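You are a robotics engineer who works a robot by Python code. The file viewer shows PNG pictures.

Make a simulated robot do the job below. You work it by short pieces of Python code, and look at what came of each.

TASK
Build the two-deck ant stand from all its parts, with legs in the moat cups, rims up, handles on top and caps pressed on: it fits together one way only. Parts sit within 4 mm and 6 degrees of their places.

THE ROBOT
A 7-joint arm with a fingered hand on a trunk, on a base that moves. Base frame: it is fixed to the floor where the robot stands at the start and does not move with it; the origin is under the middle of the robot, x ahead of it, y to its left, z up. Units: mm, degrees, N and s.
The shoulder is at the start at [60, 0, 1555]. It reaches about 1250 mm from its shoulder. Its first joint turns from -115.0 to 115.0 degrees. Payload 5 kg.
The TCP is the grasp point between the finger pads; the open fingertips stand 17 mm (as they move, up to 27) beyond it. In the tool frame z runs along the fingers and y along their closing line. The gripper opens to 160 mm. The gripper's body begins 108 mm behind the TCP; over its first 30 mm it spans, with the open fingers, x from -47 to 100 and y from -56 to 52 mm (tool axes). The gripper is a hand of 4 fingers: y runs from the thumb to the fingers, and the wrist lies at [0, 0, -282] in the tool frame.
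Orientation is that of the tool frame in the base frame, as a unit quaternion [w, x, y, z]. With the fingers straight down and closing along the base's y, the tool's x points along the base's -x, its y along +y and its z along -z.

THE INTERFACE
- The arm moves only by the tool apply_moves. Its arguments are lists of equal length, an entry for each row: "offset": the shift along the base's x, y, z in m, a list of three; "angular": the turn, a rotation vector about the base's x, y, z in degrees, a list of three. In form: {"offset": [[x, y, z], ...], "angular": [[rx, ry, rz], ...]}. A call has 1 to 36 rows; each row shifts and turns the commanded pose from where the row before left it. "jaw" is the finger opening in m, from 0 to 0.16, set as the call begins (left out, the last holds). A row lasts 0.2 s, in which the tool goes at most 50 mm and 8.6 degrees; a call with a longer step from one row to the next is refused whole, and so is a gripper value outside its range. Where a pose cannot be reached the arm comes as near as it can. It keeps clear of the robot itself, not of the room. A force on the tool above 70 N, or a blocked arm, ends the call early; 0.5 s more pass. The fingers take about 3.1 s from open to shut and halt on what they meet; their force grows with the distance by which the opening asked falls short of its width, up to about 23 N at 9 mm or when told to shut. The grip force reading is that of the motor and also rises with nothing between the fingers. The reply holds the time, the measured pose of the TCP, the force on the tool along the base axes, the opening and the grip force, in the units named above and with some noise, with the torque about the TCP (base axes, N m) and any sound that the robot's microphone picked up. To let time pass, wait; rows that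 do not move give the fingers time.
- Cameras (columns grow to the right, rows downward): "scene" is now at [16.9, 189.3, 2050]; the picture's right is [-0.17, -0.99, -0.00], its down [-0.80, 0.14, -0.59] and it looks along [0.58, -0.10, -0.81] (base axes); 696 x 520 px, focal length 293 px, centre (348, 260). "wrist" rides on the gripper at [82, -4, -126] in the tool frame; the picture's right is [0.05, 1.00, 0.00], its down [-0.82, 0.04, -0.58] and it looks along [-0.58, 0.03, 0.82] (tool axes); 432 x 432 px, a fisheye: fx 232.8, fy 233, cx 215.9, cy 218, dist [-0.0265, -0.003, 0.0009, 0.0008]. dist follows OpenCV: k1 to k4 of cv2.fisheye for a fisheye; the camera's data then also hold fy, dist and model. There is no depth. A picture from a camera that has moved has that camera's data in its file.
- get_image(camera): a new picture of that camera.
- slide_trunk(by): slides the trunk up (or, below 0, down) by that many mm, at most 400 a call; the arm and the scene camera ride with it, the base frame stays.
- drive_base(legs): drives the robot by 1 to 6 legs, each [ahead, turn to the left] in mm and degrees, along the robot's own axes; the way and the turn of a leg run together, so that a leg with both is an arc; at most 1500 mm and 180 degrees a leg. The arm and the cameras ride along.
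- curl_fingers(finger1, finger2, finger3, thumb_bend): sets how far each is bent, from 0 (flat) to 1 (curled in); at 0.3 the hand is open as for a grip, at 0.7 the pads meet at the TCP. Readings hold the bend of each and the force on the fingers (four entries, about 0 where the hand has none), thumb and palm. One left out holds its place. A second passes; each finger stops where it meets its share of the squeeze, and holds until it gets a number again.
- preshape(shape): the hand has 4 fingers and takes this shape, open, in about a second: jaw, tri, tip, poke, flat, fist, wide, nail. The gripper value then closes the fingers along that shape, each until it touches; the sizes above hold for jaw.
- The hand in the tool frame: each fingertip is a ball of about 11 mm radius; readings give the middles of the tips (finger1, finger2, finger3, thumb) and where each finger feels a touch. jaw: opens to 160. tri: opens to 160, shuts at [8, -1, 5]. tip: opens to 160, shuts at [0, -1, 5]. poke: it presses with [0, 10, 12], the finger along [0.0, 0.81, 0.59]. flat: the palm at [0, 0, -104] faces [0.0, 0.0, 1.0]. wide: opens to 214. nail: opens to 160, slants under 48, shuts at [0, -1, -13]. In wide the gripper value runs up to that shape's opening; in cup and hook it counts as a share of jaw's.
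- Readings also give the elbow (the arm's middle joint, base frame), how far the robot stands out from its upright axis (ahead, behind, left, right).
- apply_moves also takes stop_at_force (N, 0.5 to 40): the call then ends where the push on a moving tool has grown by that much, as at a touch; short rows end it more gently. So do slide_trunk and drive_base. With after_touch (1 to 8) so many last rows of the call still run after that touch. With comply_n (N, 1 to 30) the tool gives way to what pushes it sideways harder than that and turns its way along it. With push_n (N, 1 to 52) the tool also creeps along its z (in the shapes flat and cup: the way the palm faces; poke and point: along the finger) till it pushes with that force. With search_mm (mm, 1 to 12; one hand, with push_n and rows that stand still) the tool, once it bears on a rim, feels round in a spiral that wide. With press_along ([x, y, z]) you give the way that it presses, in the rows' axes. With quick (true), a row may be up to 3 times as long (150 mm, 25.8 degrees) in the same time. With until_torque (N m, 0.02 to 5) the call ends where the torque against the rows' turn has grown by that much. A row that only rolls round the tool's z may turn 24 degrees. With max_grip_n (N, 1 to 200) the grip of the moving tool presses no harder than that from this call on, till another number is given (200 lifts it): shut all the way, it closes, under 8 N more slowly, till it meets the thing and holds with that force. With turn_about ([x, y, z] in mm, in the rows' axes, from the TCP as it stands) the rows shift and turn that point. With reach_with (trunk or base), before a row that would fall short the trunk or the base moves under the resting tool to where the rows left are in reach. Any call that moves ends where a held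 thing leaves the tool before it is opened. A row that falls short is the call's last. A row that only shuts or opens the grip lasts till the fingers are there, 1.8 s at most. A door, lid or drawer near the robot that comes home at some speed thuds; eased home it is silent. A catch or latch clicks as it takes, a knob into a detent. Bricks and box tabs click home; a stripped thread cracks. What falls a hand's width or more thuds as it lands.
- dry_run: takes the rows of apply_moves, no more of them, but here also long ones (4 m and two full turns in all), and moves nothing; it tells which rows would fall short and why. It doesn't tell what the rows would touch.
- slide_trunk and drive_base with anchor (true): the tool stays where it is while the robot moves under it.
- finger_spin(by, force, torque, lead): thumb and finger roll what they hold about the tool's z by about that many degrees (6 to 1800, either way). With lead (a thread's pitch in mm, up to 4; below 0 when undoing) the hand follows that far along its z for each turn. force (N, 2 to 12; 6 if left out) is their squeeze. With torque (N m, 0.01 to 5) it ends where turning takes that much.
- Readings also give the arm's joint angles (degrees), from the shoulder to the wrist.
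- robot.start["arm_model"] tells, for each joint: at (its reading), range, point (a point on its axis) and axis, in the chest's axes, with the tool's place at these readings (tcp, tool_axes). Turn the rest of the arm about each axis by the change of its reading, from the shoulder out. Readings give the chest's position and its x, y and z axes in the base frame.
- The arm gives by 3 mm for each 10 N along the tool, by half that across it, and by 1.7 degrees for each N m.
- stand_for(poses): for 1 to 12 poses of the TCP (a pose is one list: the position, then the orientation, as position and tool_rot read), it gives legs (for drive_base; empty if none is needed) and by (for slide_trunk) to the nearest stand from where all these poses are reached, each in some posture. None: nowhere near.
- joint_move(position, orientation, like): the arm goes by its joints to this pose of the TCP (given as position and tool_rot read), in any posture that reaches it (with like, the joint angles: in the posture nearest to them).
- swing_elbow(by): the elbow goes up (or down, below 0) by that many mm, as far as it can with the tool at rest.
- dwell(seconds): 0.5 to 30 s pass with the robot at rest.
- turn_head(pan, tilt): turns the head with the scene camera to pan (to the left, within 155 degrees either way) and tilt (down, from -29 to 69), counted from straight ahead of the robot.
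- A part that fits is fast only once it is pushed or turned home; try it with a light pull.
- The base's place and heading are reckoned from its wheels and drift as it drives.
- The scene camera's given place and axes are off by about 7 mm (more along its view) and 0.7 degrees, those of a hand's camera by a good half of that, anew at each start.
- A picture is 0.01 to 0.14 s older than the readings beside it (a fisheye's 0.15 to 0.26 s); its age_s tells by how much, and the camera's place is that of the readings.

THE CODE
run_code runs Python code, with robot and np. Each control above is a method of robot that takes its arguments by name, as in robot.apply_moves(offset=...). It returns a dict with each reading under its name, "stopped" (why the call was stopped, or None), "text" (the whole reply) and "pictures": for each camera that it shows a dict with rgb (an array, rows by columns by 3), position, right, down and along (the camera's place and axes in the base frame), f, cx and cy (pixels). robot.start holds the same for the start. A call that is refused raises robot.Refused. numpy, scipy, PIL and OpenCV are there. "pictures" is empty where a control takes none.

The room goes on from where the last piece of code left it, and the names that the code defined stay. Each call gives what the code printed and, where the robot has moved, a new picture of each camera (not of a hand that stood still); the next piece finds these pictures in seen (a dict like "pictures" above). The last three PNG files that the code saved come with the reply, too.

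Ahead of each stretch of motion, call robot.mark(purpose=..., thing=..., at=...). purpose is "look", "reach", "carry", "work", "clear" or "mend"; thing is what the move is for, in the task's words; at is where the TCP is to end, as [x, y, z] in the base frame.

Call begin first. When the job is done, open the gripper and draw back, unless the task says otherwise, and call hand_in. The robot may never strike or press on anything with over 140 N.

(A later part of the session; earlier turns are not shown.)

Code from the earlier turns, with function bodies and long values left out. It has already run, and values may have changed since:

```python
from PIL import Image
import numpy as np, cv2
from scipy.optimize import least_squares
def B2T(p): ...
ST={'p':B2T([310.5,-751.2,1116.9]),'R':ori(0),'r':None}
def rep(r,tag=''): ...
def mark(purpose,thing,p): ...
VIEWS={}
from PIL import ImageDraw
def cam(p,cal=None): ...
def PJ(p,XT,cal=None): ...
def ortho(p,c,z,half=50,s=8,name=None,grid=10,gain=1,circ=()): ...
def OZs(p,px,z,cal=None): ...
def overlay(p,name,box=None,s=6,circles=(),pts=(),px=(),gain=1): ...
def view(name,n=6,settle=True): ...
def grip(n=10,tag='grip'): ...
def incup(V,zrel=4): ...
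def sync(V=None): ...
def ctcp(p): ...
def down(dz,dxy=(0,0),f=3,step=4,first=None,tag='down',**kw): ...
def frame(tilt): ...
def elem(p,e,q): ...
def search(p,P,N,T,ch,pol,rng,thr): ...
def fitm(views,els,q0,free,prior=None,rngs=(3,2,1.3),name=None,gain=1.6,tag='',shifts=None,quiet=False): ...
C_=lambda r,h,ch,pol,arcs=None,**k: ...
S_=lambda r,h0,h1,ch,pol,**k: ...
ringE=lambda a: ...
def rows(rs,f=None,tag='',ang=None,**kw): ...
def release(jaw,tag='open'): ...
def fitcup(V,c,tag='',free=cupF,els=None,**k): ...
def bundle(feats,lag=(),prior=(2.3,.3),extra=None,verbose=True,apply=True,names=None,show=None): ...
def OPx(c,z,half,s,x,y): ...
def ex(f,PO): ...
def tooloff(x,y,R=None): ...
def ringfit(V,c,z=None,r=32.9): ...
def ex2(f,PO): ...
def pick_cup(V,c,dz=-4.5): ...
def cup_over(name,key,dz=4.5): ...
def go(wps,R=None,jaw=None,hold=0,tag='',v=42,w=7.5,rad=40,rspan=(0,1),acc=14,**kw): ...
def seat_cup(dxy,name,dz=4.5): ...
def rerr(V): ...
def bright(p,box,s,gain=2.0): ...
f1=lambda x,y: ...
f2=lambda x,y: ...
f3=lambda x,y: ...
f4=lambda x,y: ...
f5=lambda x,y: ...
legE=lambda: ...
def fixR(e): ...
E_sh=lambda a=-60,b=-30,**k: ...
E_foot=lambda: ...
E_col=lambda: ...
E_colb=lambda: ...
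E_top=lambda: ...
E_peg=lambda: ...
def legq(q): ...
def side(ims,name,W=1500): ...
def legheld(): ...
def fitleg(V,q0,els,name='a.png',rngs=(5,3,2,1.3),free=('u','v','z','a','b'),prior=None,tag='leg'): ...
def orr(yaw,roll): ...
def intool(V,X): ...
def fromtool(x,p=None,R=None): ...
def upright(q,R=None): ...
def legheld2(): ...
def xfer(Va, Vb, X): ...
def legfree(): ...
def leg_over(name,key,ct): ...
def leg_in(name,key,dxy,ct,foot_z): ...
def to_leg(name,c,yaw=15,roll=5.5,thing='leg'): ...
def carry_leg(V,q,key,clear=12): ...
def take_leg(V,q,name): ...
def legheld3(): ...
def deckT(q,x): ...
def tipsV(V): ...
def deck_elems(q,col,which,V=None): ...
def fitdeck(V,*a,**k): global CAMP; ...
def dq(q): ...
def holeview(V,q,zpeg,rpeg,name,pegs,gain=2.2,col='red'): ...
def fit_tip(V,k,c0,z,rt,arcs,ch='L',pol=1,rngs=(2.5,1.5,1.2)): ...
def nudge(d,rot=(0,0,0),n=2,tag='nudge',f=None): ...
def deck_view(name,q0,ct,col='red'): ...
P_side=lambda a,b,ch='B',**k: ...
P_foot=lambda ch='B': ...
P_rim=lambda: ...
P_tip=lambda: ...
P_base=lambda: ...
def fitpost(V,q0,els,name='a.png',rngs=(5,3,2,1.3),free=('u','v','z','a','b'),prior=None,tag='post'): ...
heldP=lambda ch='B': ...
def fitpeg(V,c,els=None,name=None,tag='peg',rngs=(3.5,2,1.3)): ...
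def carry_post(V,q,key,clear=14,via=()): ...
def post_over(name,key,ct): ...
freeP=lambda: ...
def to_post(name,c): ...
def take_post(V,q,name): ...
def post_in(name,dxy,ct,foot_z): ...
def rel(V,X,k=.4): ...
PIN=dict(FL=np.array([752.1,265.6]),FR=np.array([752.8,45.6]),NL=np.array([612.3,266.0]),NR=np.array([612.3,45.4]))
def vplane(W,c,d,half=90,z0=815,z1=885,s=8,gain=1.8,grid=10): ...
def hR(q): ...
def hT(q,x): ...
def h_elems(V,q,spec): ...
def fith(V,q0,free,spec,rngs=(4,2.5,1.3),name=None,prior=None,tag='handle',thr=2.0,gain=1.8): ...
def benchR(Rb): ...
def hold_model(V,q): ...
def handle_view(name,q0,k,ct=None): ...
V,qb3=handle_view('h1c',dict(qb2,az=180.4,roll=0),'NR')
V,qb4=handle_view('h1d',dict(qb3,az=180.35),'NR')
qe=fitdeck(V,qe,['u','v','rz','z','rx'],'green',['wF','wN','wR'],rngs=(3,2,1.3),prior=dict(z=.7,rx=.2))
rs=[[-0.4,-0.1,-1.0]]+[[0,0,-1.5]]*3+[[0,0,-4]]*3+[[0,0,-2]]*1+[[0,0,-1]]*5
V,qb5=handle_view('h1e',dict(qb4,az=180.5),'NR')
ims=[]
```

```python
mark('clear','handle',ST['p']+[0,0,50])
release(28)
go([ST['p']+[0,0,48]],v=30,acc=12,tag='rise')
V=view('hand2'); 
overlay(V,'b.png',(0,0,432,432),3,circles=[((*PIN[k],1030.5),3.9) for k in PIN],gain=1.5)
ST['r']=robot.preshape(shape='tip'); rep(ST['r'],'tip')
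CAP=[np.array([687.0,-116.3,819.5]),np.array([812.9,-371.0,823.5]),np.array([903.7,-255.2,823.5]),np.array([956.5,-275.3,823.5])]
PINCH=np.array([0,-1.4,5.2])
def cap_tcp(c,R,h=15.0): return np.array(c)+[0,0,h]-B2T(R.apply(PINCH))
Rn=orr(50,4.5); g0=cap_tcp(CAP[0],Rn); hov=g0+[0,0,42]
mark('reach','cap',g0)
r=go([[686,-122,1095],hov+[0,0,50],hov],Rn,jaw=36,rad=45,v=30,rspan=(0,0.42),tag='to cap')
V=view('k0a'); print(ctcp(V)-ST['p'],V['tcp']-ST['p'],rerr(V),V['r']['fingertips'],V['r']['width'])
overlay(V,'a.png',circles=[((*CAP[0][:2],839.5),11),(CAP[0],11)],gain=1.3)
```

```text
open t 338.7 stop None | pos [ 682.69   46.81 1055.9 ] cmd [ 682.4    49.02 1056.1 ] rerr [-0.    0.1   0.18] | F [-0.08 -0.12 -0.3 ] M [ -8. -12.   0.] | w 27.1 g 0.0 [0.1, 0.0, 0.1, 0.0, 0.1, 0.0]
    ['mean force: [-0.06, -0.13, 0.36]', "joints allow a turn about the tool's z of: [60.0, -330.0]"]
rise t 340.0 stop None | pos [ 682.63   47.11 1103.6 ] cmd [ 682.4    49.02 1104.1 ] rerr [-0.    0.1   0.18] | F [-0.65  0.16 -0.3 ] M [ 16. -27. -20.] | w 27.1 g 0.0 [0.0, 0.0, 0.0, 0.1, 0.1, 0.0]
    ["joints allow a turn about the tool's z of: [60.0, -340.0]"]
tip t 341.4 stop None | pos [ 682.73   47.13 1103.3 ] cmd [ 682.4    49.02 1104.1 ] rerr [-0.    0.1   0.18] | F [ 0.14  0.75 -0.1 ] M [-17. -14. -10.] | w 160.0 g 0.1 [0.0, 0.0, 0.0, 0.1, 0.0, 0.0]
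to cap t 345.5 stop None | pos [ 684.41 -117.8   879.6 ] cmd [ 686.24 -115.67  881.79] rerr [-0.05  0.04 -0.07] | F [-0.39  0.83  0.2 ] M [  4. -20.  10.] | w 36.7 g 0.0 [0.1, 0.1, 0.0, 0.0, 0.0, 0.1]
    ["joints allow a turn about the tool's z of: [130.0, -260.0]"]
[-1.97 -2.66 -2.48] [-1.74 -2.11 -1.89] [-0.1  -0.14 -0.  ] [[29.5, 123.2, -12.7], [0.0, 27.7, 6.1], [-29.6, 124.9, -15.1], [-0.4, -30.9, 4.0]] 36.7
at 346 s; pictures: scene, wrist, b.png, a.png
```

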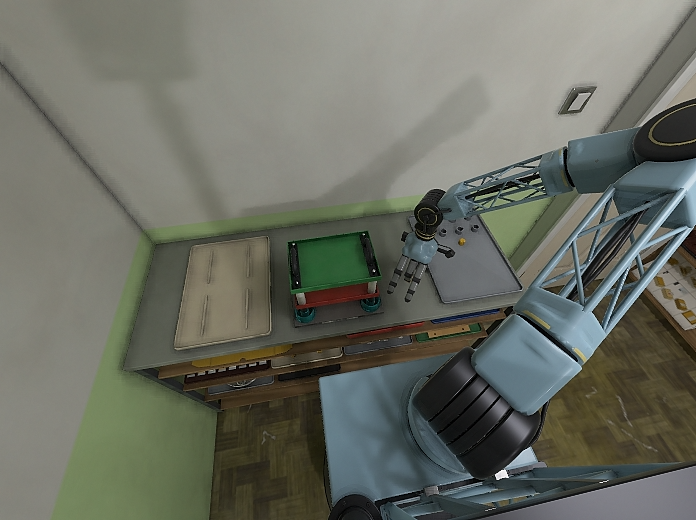

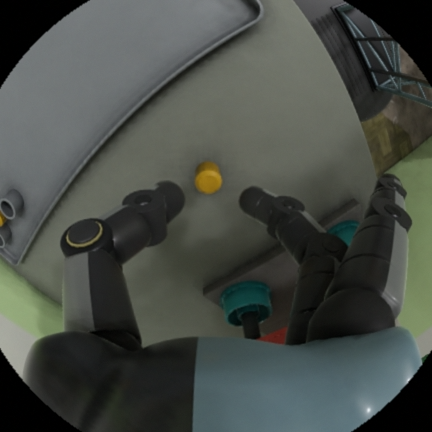

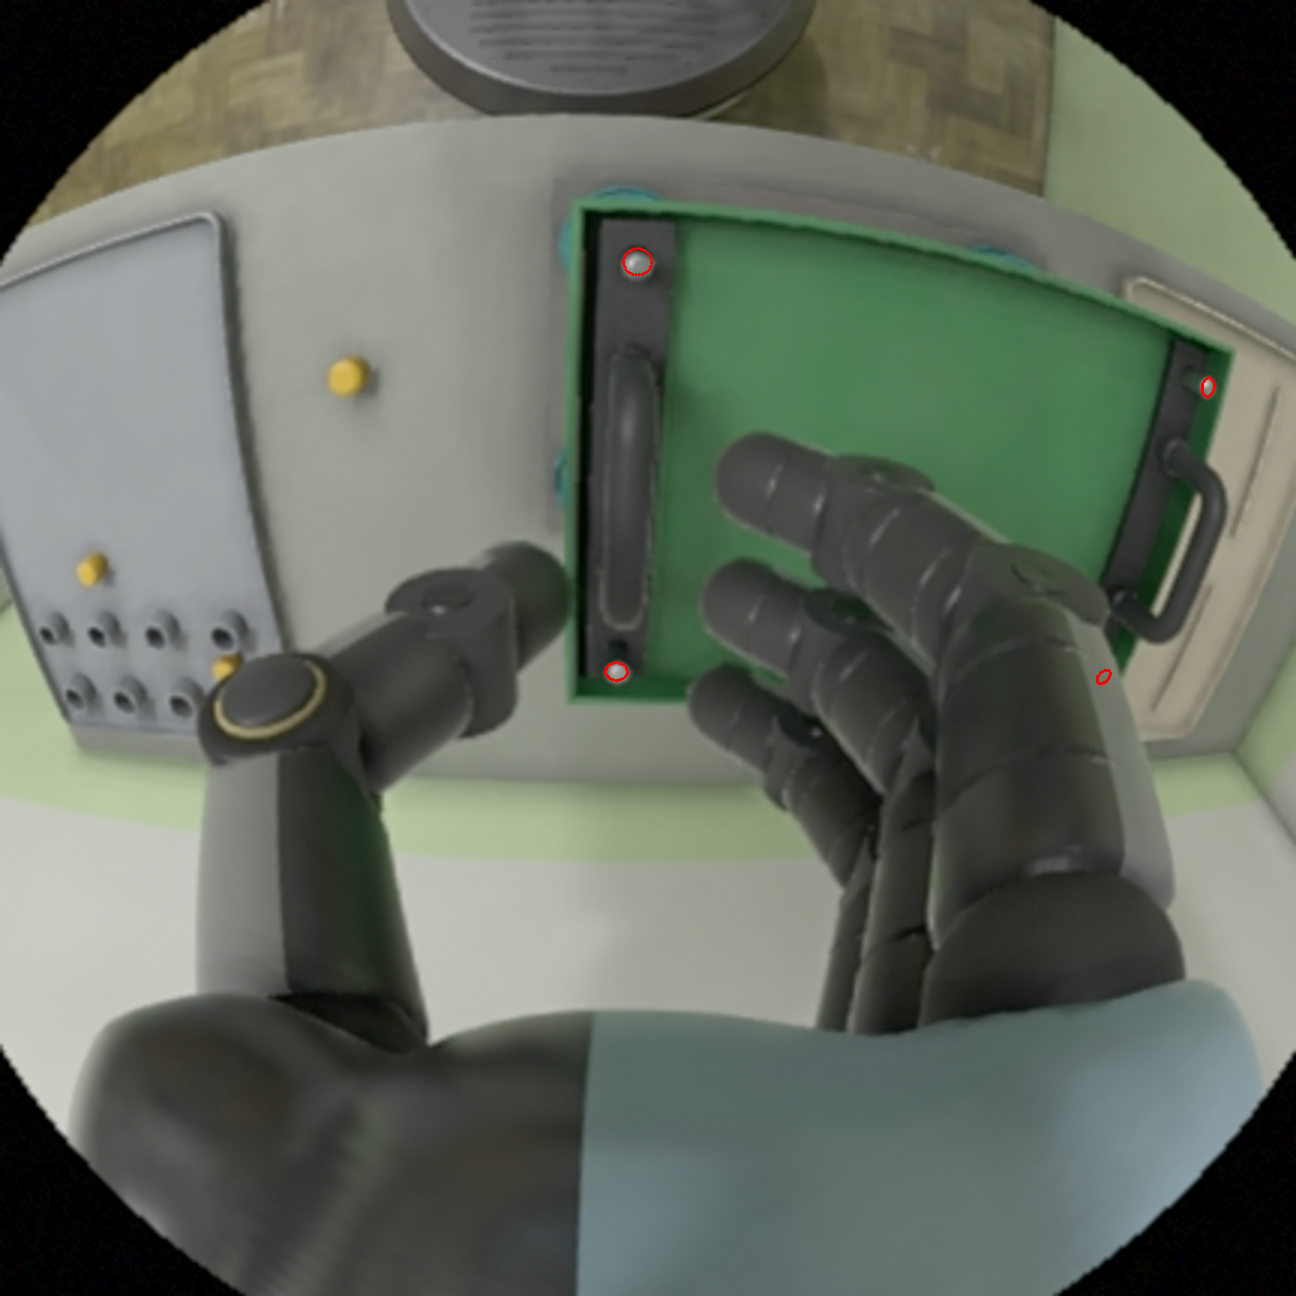

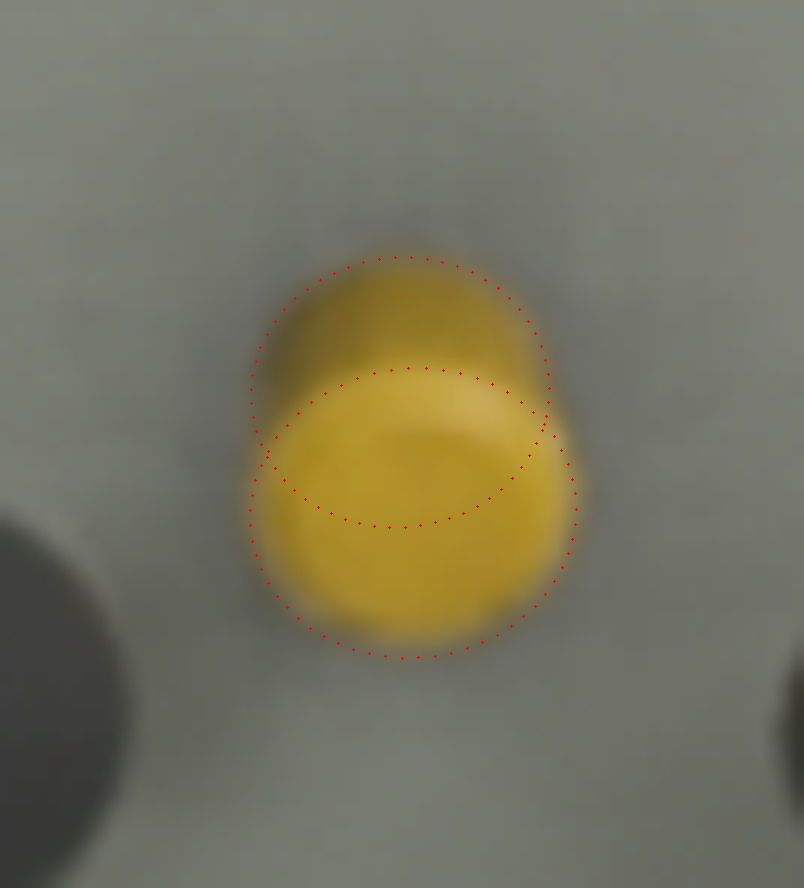

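```python
def capels(near=70,far=70,sides=True):
    e=[C_('r',0,'yel',-1,((180-near,180+near),),step=8),C_('r','h','yel',-1,((-far,far),),step=8)]
    if sides: e.append(S_('r',2,16,'yel',-1,n=8))
    return e
qc=fitm(V,capels(),dict(u=687,v=-116.3,z=819.5,r=11,h=18.5),['u','v','r','h'],name='a.png',gain=1.3,tag='cap')
CR,CH=qc['r'],qc['h']
def cap_err(V,q,h=15.0):
    return dq(q)+[0,0,h]-(ctcp(V)+B2T(ST['R'].apply(PINCH)))
e=cap_err(V,qc); print(e)
```

```text
cap u=686.66(0.23) v=-116.34(0.27) r=10.41(0.21) h=18.74(1.02) med 0.09 [18, 18, 15]
[  1.63   2.62 -39.52]
at 346 s; pictures: a.png
```

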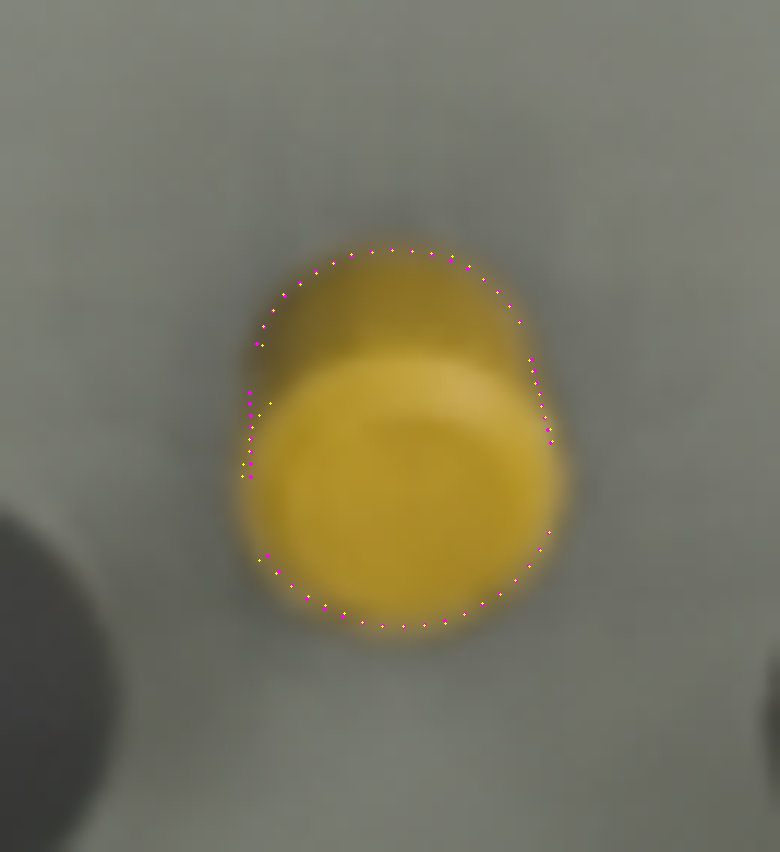

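```python
def cap_down(V,q,h=15.0,k=.5,f=2.5):
    e=cap_err(V,q,h); lag=(ctcp(V)+V['tcp'])/2-V['cmd'][0]; d=e+(1-k)*lag*[.8,.6,.8]
    n=3; rs=[[d[0]/n,d[1]/n,(d[2]+12)/n]]*n+[[0,0,-4]]*2+[[0,0,-2]]*2
    return rows(rs,f=f,tag='down')
def cap_view(name,q0,els=None,free=('u','v')):
    V=view(name); print('cam-cmd',ctcp(V)-ST['p'],V['tcp']-ST['p'],rerr(V),V['r']['mean force'])
    q=fitm(V,els or capels(60,60,False),dict(q0),list(free),name='a.png',gain=1.3,tag='cap'); print('in tool',intool(V,dq(q)),'err',cap_err(V,q)); return V,q
r=cap_down(V,qc)
V,qc=cap_view('k0b',qc)
```

```text
down t 348.8 stop stopped in row 7: the force on the tool changed by as much as was asked; the commanded pose now lies on the row's line, as far along as the tool got | pos [ 686.1  -115.77  840.2 ] cmd [ 687.13 -113.76  840.2 ] rerr [-0.18 -0.18  0.03] | F [-0.45  0.62  0.1 ] M [-39.  -9.  30.] | w 36.6 g 0.2 [0.0, 0.0, 0.0, 0.0, 0.7, 0.0]
    ['touch: [-, -, -, [-2.5, -33.8, 18.9]]', "joints allow a turn about the tool's z of: [130.0, -260.0]", "stopped in row 7: the force on the tool changed by as much as was asked; the commanded pose now lies on the row's line, as far along as the tool got"]
cam-cmd [-0.31 -2.14  0.77] [-1.15 -1.94  0.3 ] [-0.11 -0.22 -0.05] [-0.07, 0.3, 1.06]
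cap u=687.81(0.18) v=-115.62(0.15) med 0.19 [16, 16]
in tool [-0.85 -2.26 21.35] err [ 0.23  0.91 -1.17]
at 349 s; pictures: scene, wrist, a.png
```

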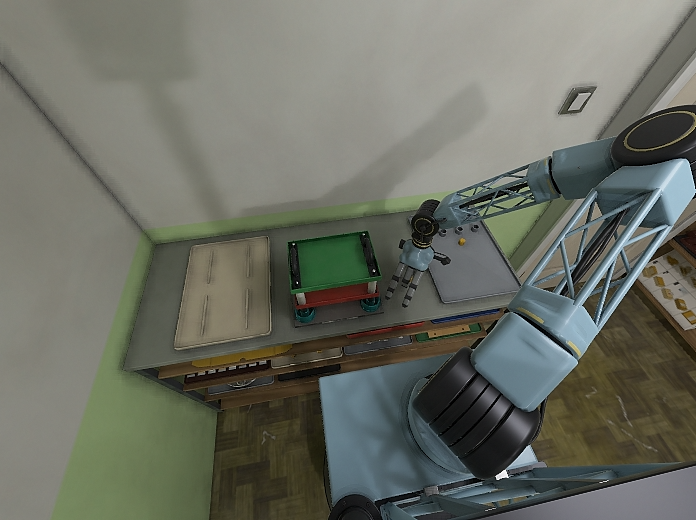

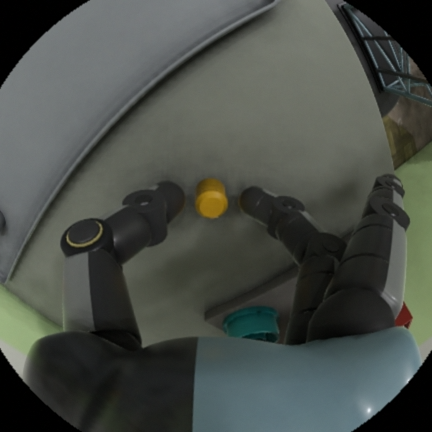

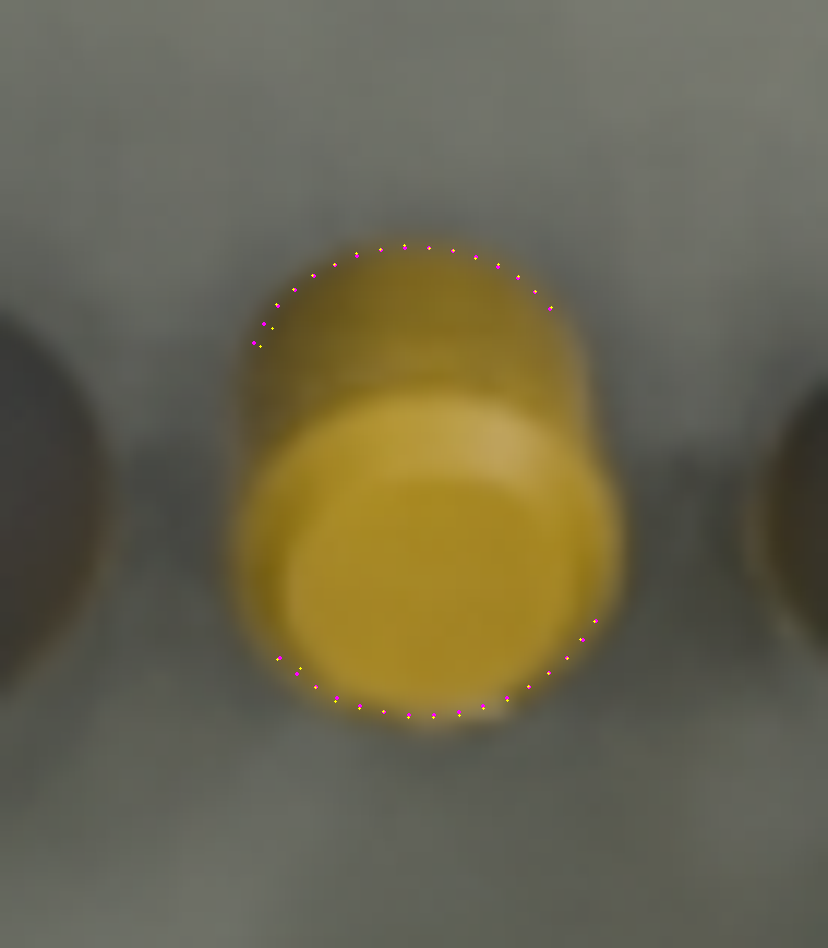

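```python
grip(10)
V=view('k0c'); print('cam-cmd',ctcp(V)-ST['p'],V['tcp']-ST['p'],rerr(V),V['r']['mean force'])
qk=fitm(V,capels(60,60,False),dict(qc),['u','v','a','b'],name='a.png',gain=1.3,tag='cap',prior=dict(a=5,b=5)); print('in tool',intool(V,dq(qk)))
```

```text
grip t 351.0 stop None | pos [ 686.   -115.79  840.  ] cmd [ 687.13 -113.76  840.2 ] rerr [-0.18 -0.18  0.03] | F [0.9 0.1 0.9] M [-20.  -4.  10.] | w 18.8 g 9.8 [0.0, 8.7, 0.0, 0.1, 8.7, 0.0]
    ['mean force: [0.24, -0.32, 1.04]', 'touch: [-, [-0.8, 10.8, 5.7], -, [-0.1, -10.6, 4.6]]', "joints allow a turn about the tool's z of: [130.0, -260.0]"]
    tips [[30.0, 110.4, -2.9], [0.0, 18.8, 5.8], [-30.1, 111.3, -4.9], [0.5, -20.1, 3.8]]
cam-cmd [-0.28 -2.16  0.27] [-1.13 -2.04 -0.2 ] [-0.08 -0.17 -0.06] [0.1, 0.47, -0.04]
cap u=687.41(0.30) v=-114.94(0.38) a=-0.05(1.90) b=3.58(2.98) med 0.16 [16, 16]
in tool [-1.11 -1.44 20.92]
at 352 s; pictures: scene, wrist, a.png
```

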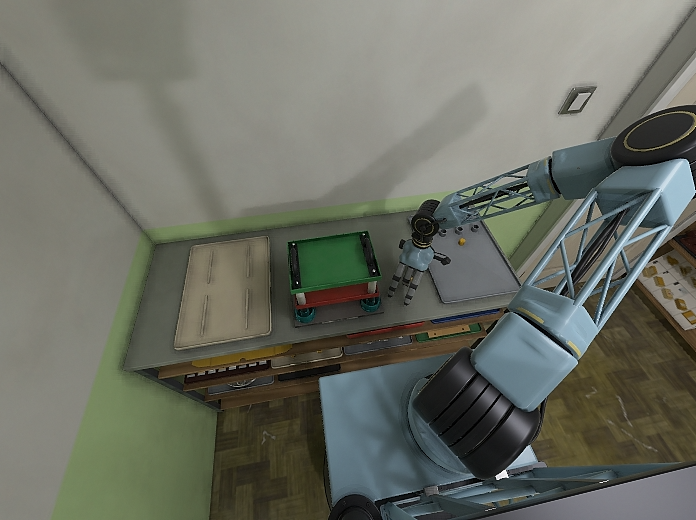

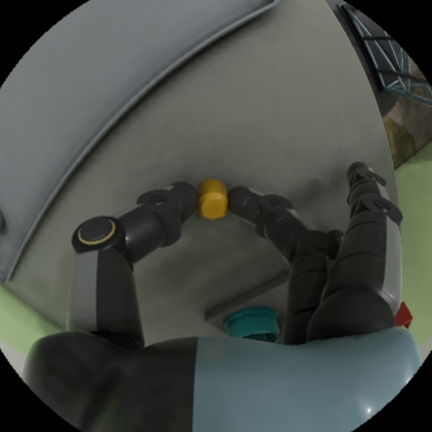

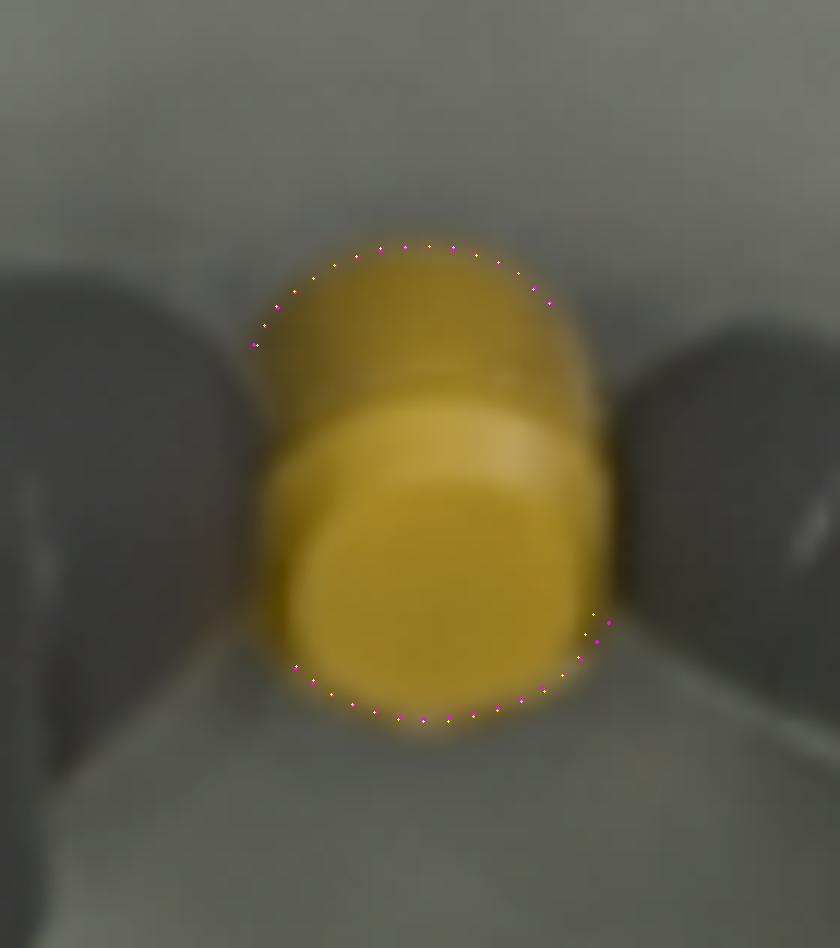

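```python
W=VIEWS['k0b']
els=capels(60,60,False)+[C_('r','h1','L',-1,((130,230),),step=8,ref=None) if False else C_('r','h1','L',-1,((130,230),),step=8),C_('r2','h2','L',1,((120,240),),step=8)]
qcal=fitm(W,els,dict(qc,h1=16.5,r2=8.2,h2=20.),['u','v','h','h1','r2'],name='b.png',gain=1.3,tag='cal',rngs=(2,1.3))
CAPQ={k:qcal[k] for k in ('r','h','h1','r2','h2')}; CELS=els
qk=fitm(V,CELS,dict(qk,**CAPQ),['u','v','a','b'],gain=1.3,tag='cap',prior=dict(a=5,b=5),rngs=(2,1.3))
cct=intool(V,dq(qk)); print(cct)
PIN2={'NL':np.array([612.6,266.0]),'FL':np.array([752.6,266.4]),'NR':np.array([612.4,45.5]),'FR':np.array([752.6,46.2])}
Rn=orr(10,4.5)
tgt=np.r_[PIN2['NL']+[0,1.2],1030.5+27]-B2T(Rn.apply(cct))
mark('carry','cap',tgt-[0,0,35])
go([[685,-112,1122],[tgt[0],tgt[1],1124],tgt],Rn,rad=45,v=40,acc=12,rspan=(0.38,0.85),tag='carry')
V=view('k0d'); print('cam-cmd',ctcp(V)-ST['p'],V['tcp']-ST['p'],rerr(V),V['r']['mean force'])
c=ctcp(V)+B2T(ST['R'].apply(cct))
overlay(V,'a.png',circles=[((*PIN2['NL'],1030.5),3.9),((*PIN2['NL'],1014.5),5),(c,10.4),(c+[0,0,18.7],10.4)],gain=1.8)
```

```text
cal u=687.81(0.15) v=-115.70(0.17) h=18.96(0.32) h1=18.38(0.43) r2=6.51(0.34) med 0.13 [16, 16, 13, 11]
cap u=687.40(0.25) v=-114.74(0.23) a=0.32(0.98) b=0.92(0.94) med 0.19 [16, 16, 13, 11]
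[-1.26 -1.31 20.93]
carry t 356.2 stop None | pos [ 610.48  265.35 1080.4 ] cmd [ 611.42  266.65 1078.47] rerr [-0.3   0.17 -0.06] | F [ 0.88  0.2  -0.8 ] M [-7. 29. 20.] | w 18.8 g 10.3 [0.1, 8.3, 0.1, 0.0, 8.5, 0.0]
    ['touch: [-, [-0.8, 11.3, 4.8], -, [0.4, -10.8, 3.8]]', "joints allow a turn about the tool's z of: [40.0, -350.0]"]
cam-cmd [-1.51 -0.81  0.73] [-0.86 -1.18  1.73] [-0.21  0.1  -0.14] [0.08, -0.41, 0.12]
at 357 s; pictures: scene, wrist, b.png, a.png
```

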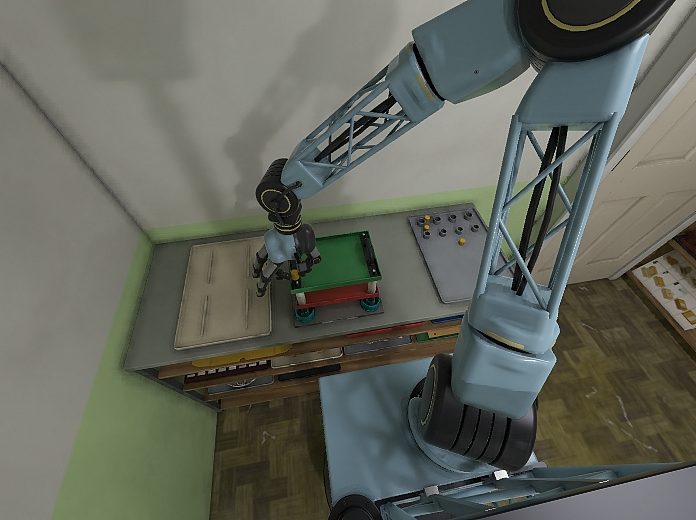

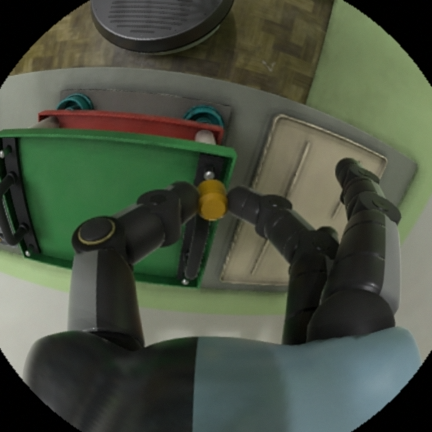

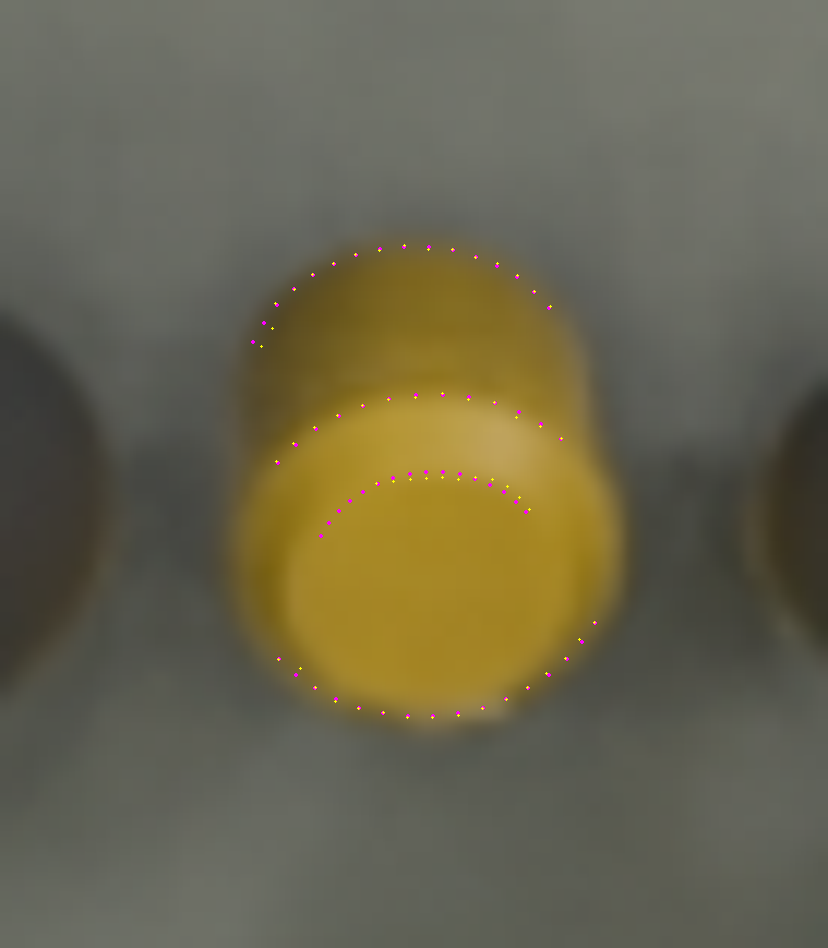

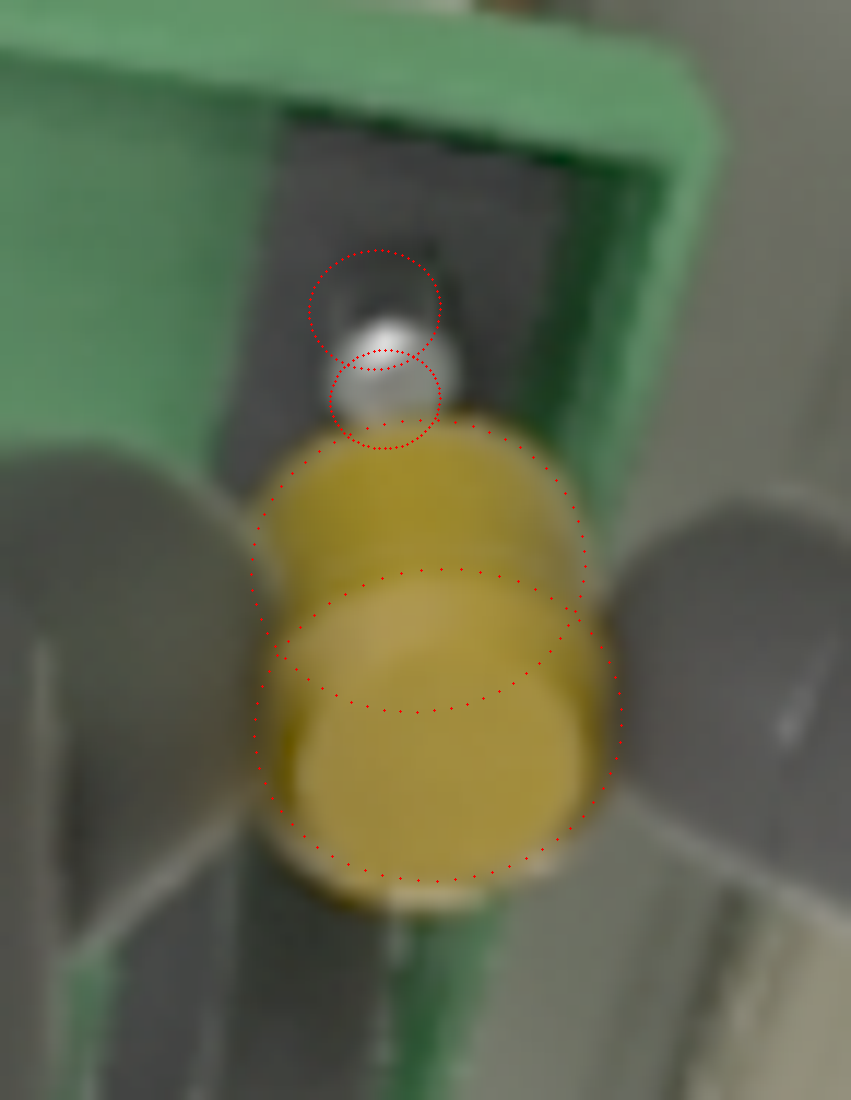

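```python
def rimline(V,k,which,z=1023.,span=(-8,14),off=17.0):
    # inner top edge of the rim next to pin k; which 'u' (front/back wall) or 'v' (side wall)
    c=PIN2[k]; su=1 if k[0]=='F' else -1; sv=1 if k[1]=='L' else -1
    s=np.arange(span[0],span[1]+.1,1.)
    if which=='u': N=np.array([su,0,0.]); T=np.array([0,-sv,0.])
    else: N=np.array([0,sv,0.]); T=np.array([-su,0,0.])
    d=off
    for rng in (3,1.5):
        P=np.r_[c,z]+N*d+np.outer(s,T)
        m,n,ok=search(V,P,np.tile(N,(len(s),1)),np.tile(T,(len(s),1)),'G',1,rng,3)
        X=OZs(V,m[ok],z); dd=(X[:,:2]-c)@N[:2]; d=np.median(dd)
    return (c+N[:2]*d)@np.abs(N[:2]),np.std(dd),int(ok.sum())
def dome(V,k,z=1027.,arcs=((0,348),),ch='R',r=4.3,free=('u','v','r')):
    c=np.r_[PIN2[k],z]; o=B2T(cam(V)['position']); q=dict(u=c[0],v=c[1],r=r)
    def el(q):
        c=np.array([q['u'],q['v'],z]); d=c-o; d/=np.linalg.norm(d); e1=np.array([d[0],d[1],0.]); e1=e1-d*(e1@d) if np.linalg.norm(e1)>.05 else np.array([1,0,0.])-d*d[0]; e1/=np.linalg.norm(e1); e2=np.cross(d,e1)
        t=np.radians(np.concatenate([np.arange(a,b+.1,10) for a,b in arcs])); N=np.outer(np.cos(t),e1)+np.outer(np.sin(t),e2); return c+q['r']*N,N,np.cross(d,N)
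    for rng in (2.5,1.5,1.2):
        m,n,ok=search(V,*el(q),ch,-1,rng,3)
        s=least_squares(lambda x:np.sum((PJ(V,el(dict(q,**dict(zip(free,x))))[0])-m)*n,1)[ok],[q[f] for f in free],loss='cauchy',f_scale=.4); q.update(zip(free,s.x))
    return np.array([q['u'],q['v'],q['r']]),int(ok.sum())
for n,k in (('h0e','NL'),('h1e','NR'),('hand2','NR')):
    W=VIEWS[n]; print(n,k,dome(W,k),rimline(W,k,'u'),rimline(W,k,'v'))
print(dome(V,'NL',arcs=((60,300),)),rimline(V,'NL','u'),rimline(V,'NL','v',span=(-12,8)))
for n,k in (('h0e','FL'),('h1e','FR'),('hand2','FR')):
    W=VIEWS[n]; print(n,k,dome(W,k))
c=ctcp(V)+B2T(ST['R'].apply(cct))
qk2=fitm(V,CELS[:3],dict(qk,u=c[0],v=c[1],z=c[2],a=0,b=0),['u','v','a','b'],gain=1.5,tag='cap',prior=dict(a=3,b=3),rngs=(2,1.3),name='a.png'); print(c)
side([ortho(VIEWS['h0e'],PIN2['NL'],1023,25,14,None,grid=5,gain=1.8),ortho(V,PIN2['NL'],1023,25,14,None,grid=5,gain=1.8)],'b.png')
```

```text
h0e NL (array([613.67, 266.37,   3.81]), 35) (np.float64(595.7819081564245), np.float64(0.10598266181785486), 23) (np.float64(283.1739583011142), np.float64(0.27809461195960394), 23)
h1e NR (array([612.97,  45.78,   4.08]), 35) (np.float64(595.6705389989493), np.float64(0.05922168676594533), 23) (np.float64(28.925404380508432), np.float64(0.43784668020047995), 20)
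hand2 NR (array([613.83,  45.75,   3.97]), 35) (np.float64(596.6776378357198), np.float64(0.18448237225092598), 23) (np.float64(29.911934337397348), np.float64(0.3501851193417709), 23)
(array([612.87, 266.94,   4.24]), 25) (np.float64(593.7918977028032), np.float64(0.08591529693875627), 23) (np.float64(283.7961830252128), np.float64(0.2238038077504213), 21)
h0e FL (array([756.33, 266.68,   3.32]), 33)
h1e FR (array([756.35,  46.42,   3.36]), 33)
hand2 FR (array([756.27,  46.54,   3.46]), 35)
cap u=611.01(0.24) v=265.99(0.30) a=1.94(0.81) b=0.68(1.15) med 0.21 [16, 16, 13]
[ 611.09  266.39 1058.23]
at 357 s; pictures: a.png, b.png
```

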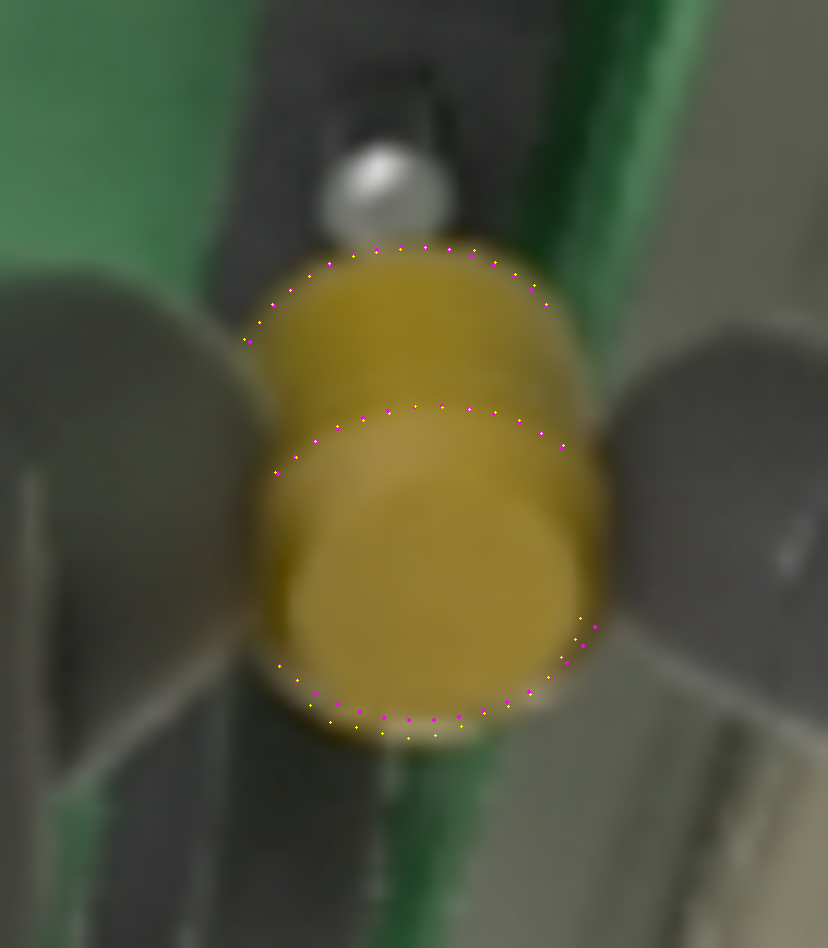

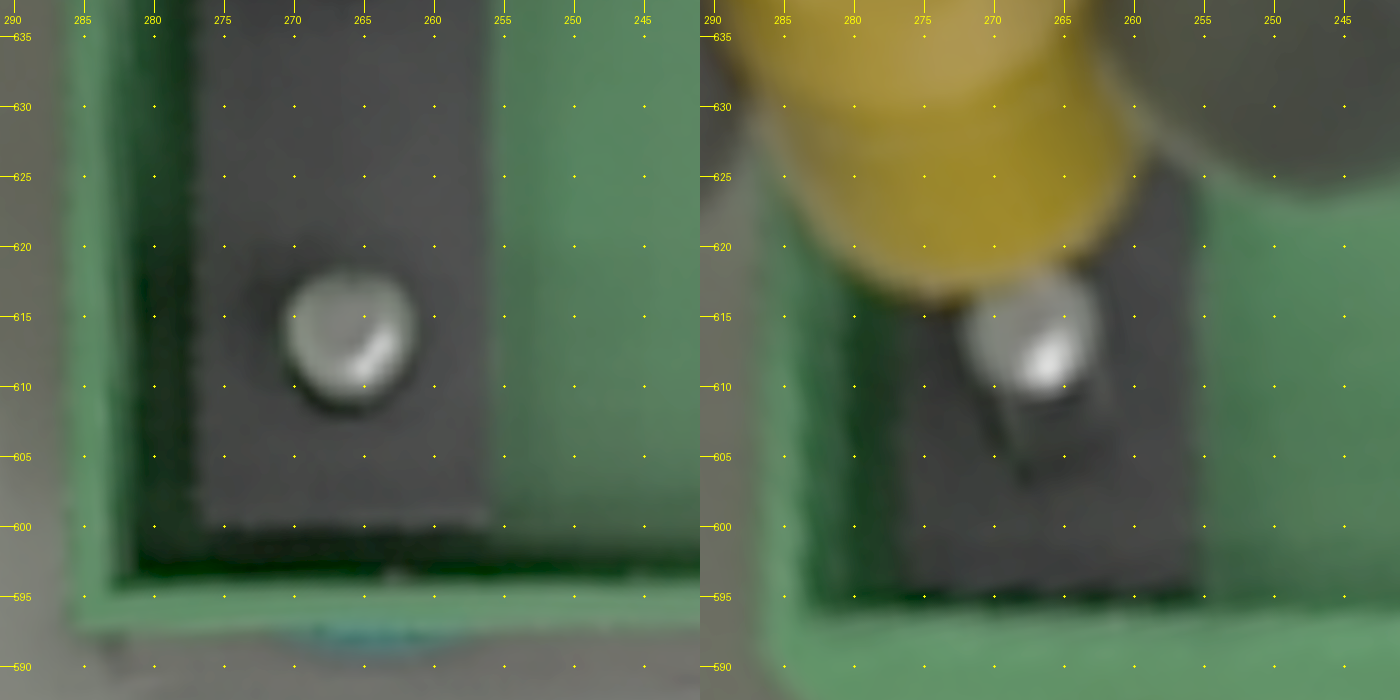

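```python
r=rows([[0.2,0.25,-6]]*2+[[0,0,-5]]*2+[[0,0,-2]]*2+[[0,0,-1.2]]*8,f=3,tag='onto pin')
V=view('k0e'); print('cam-cmd',ctcp(V)-ST['p'],V['tcp']-ST['p'],rerr(V),V['r']['mean force'])
c=ctcp(V)+B2T(ST['R'].apply(cct)); print(c)
qk2=fitm(V,CELS[:3],dict(qk,u=c[0],v=c[1],z=c[2],a=0,b=0),['u','v','a','b'],gain=1.5,tag='cap',prior=dict(a=3,b=3),rngs=(2,1.3),name='a.png')
print(rimline(V,'NL','u'),rimline(V,'NL','v',span=(-14,-6)))
```

```text
onto pin t 359.1 stop stopped in row 9: the force on the tool changed by as much as was asked; the commanded pose now lies on the row's line, as far along as the tool got | pos [ 611.71  265.83 1051.5 ] cmd [ 611.82  267.15 1051.5 ] rerr [-0.07  0.22 -0.06] | F [ 0.41 -0.01  1.3 ] M [ 26. -25. -10.] | w 18.9 g 10.2 [0.0, 8.5, 0.1, 0.1, 9.0, 0.1]
    ['touch: [-, [-1.1, 11.3, 4.9], -, [-0.5, -9.7, 3.1]]', "joints allow a turn about the tool's z of: [40.0, -350.0]", "stopped in row 9: the force on the tool changed by as much as was asked; the commanded pose now lies on the row's line, as far along as the tool got"]
cam-cmd [ 0.8  -1.65 -0.14] [-0.04 -1.2  -0.1 ] [-0.17  0.08 -0.14] [0.29, -0.44, 1.58]
[ 613.8   266.05 1030.39]
cap u=613.62(0.22) v=266.11(0.32) a=3.41(0.94) b=-0.11(1.36) med 0.26 [16, 15, 12]
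(np.float64(595.1060109361575), np.float64(0.1113475052305283), 23) (np.float64(284.2671981769056), np.float64(0.09296263368437993), 9)
at 360 s; pictures: scene, wrist, a.png
```

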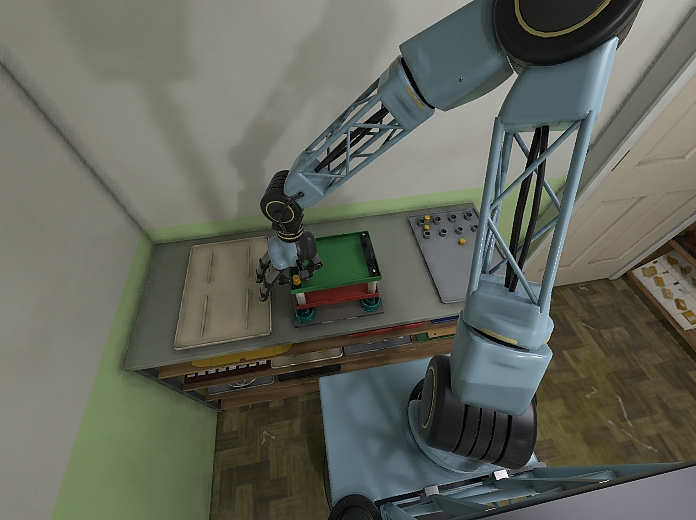

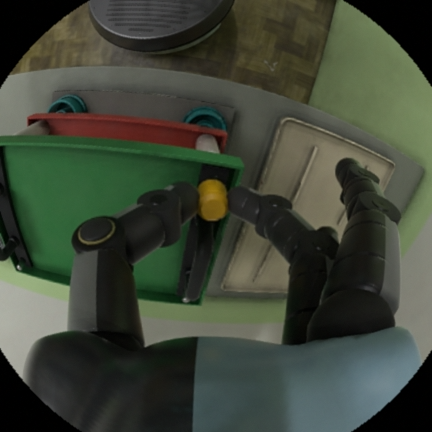

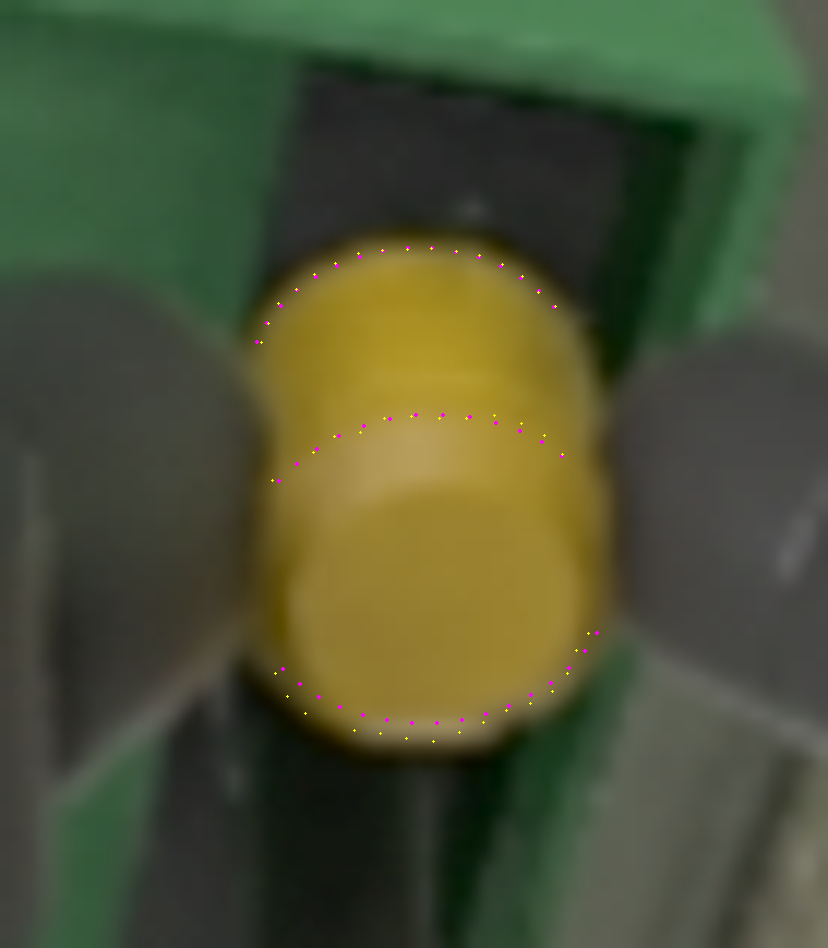

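```python
mark('carry','cap',ST['p']+[-1,1,-8])
r=rows([[-0.3,0.3,1.2],[-0.6,0.55,0]],tag='shift')
def cap_pin(name,k,ru=17.6,rv=17.3,spanv=(-14,-6),show='a.png'):
    V=view(name); print('cam-cmd',ctcp(V)-ST['p'],V['tcp']-ST['p'],'F',B2T(V['r']['mean force']))
    c=ctcp(V)+B2T(ST['R'].apply(cct))
    q=fitm(V,CELS[:3],dict(qk,u=c[0],v=c[1],z=c[2],a=0,b=0),['u','v','a','b'],gain=1.5,tag='cap',prior=dict(a=3,b=3),rngs=(2,1.3),name=show)
    a=rimline(V,k,'u'); b=rimline(V,k,'v',span=spanv)
    pin=np.array([a[0]-ru*(1 if k[0]=='F' else -1),b[0]-rv*(1 if k[1]=='L' else -1)])
    print('model',c,'rim',np.round(a,2),np.round(b,2),'pin',pin,'pin-cap',pin-dq(q)[:2]); return V,q,pin
V,q,pin=cap_pin('k0f','NL')
```

```text
shift t 360.3 stop None | pos [ 610.15  265.47 1053.8 ] cmd [ 610.92  268.   1052.7 ] rerr [-0.16  0.08  0.05] | F [ 0.66  0.25 -0.5 ] M [  2. -10. -10.] | w 18.9 g 10.0 [0.0, 8.6, 0.1, 0.0, 8.9, 0.0]
    ['touch: [-, [-1.5, 11.3, 4.7], -, [0.5, -9.8, 4.6]]', "joints allow a turn about the tool's z of: [40.0, -350.0]"]
cam-cmd [-0.87 -2.65  0.07] [-0.78 -2.52  1.1 ] F [-0.3  -0.32 -0.03]
cap u=610.97(0.24) v=265.87(0.27) a=3.79(1.07) b=-0.85(1.33) med 0.21 [16, 16, 12]
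model [ 611.23  265.9  1031.8 ] rim [594.51   0.16  23.  ] [283.59   0.13   9.  ] pin [612.11 266.29] pin-cap [1.14 0.42]
at 361 s; pictures: scene, wrist, a.png
```

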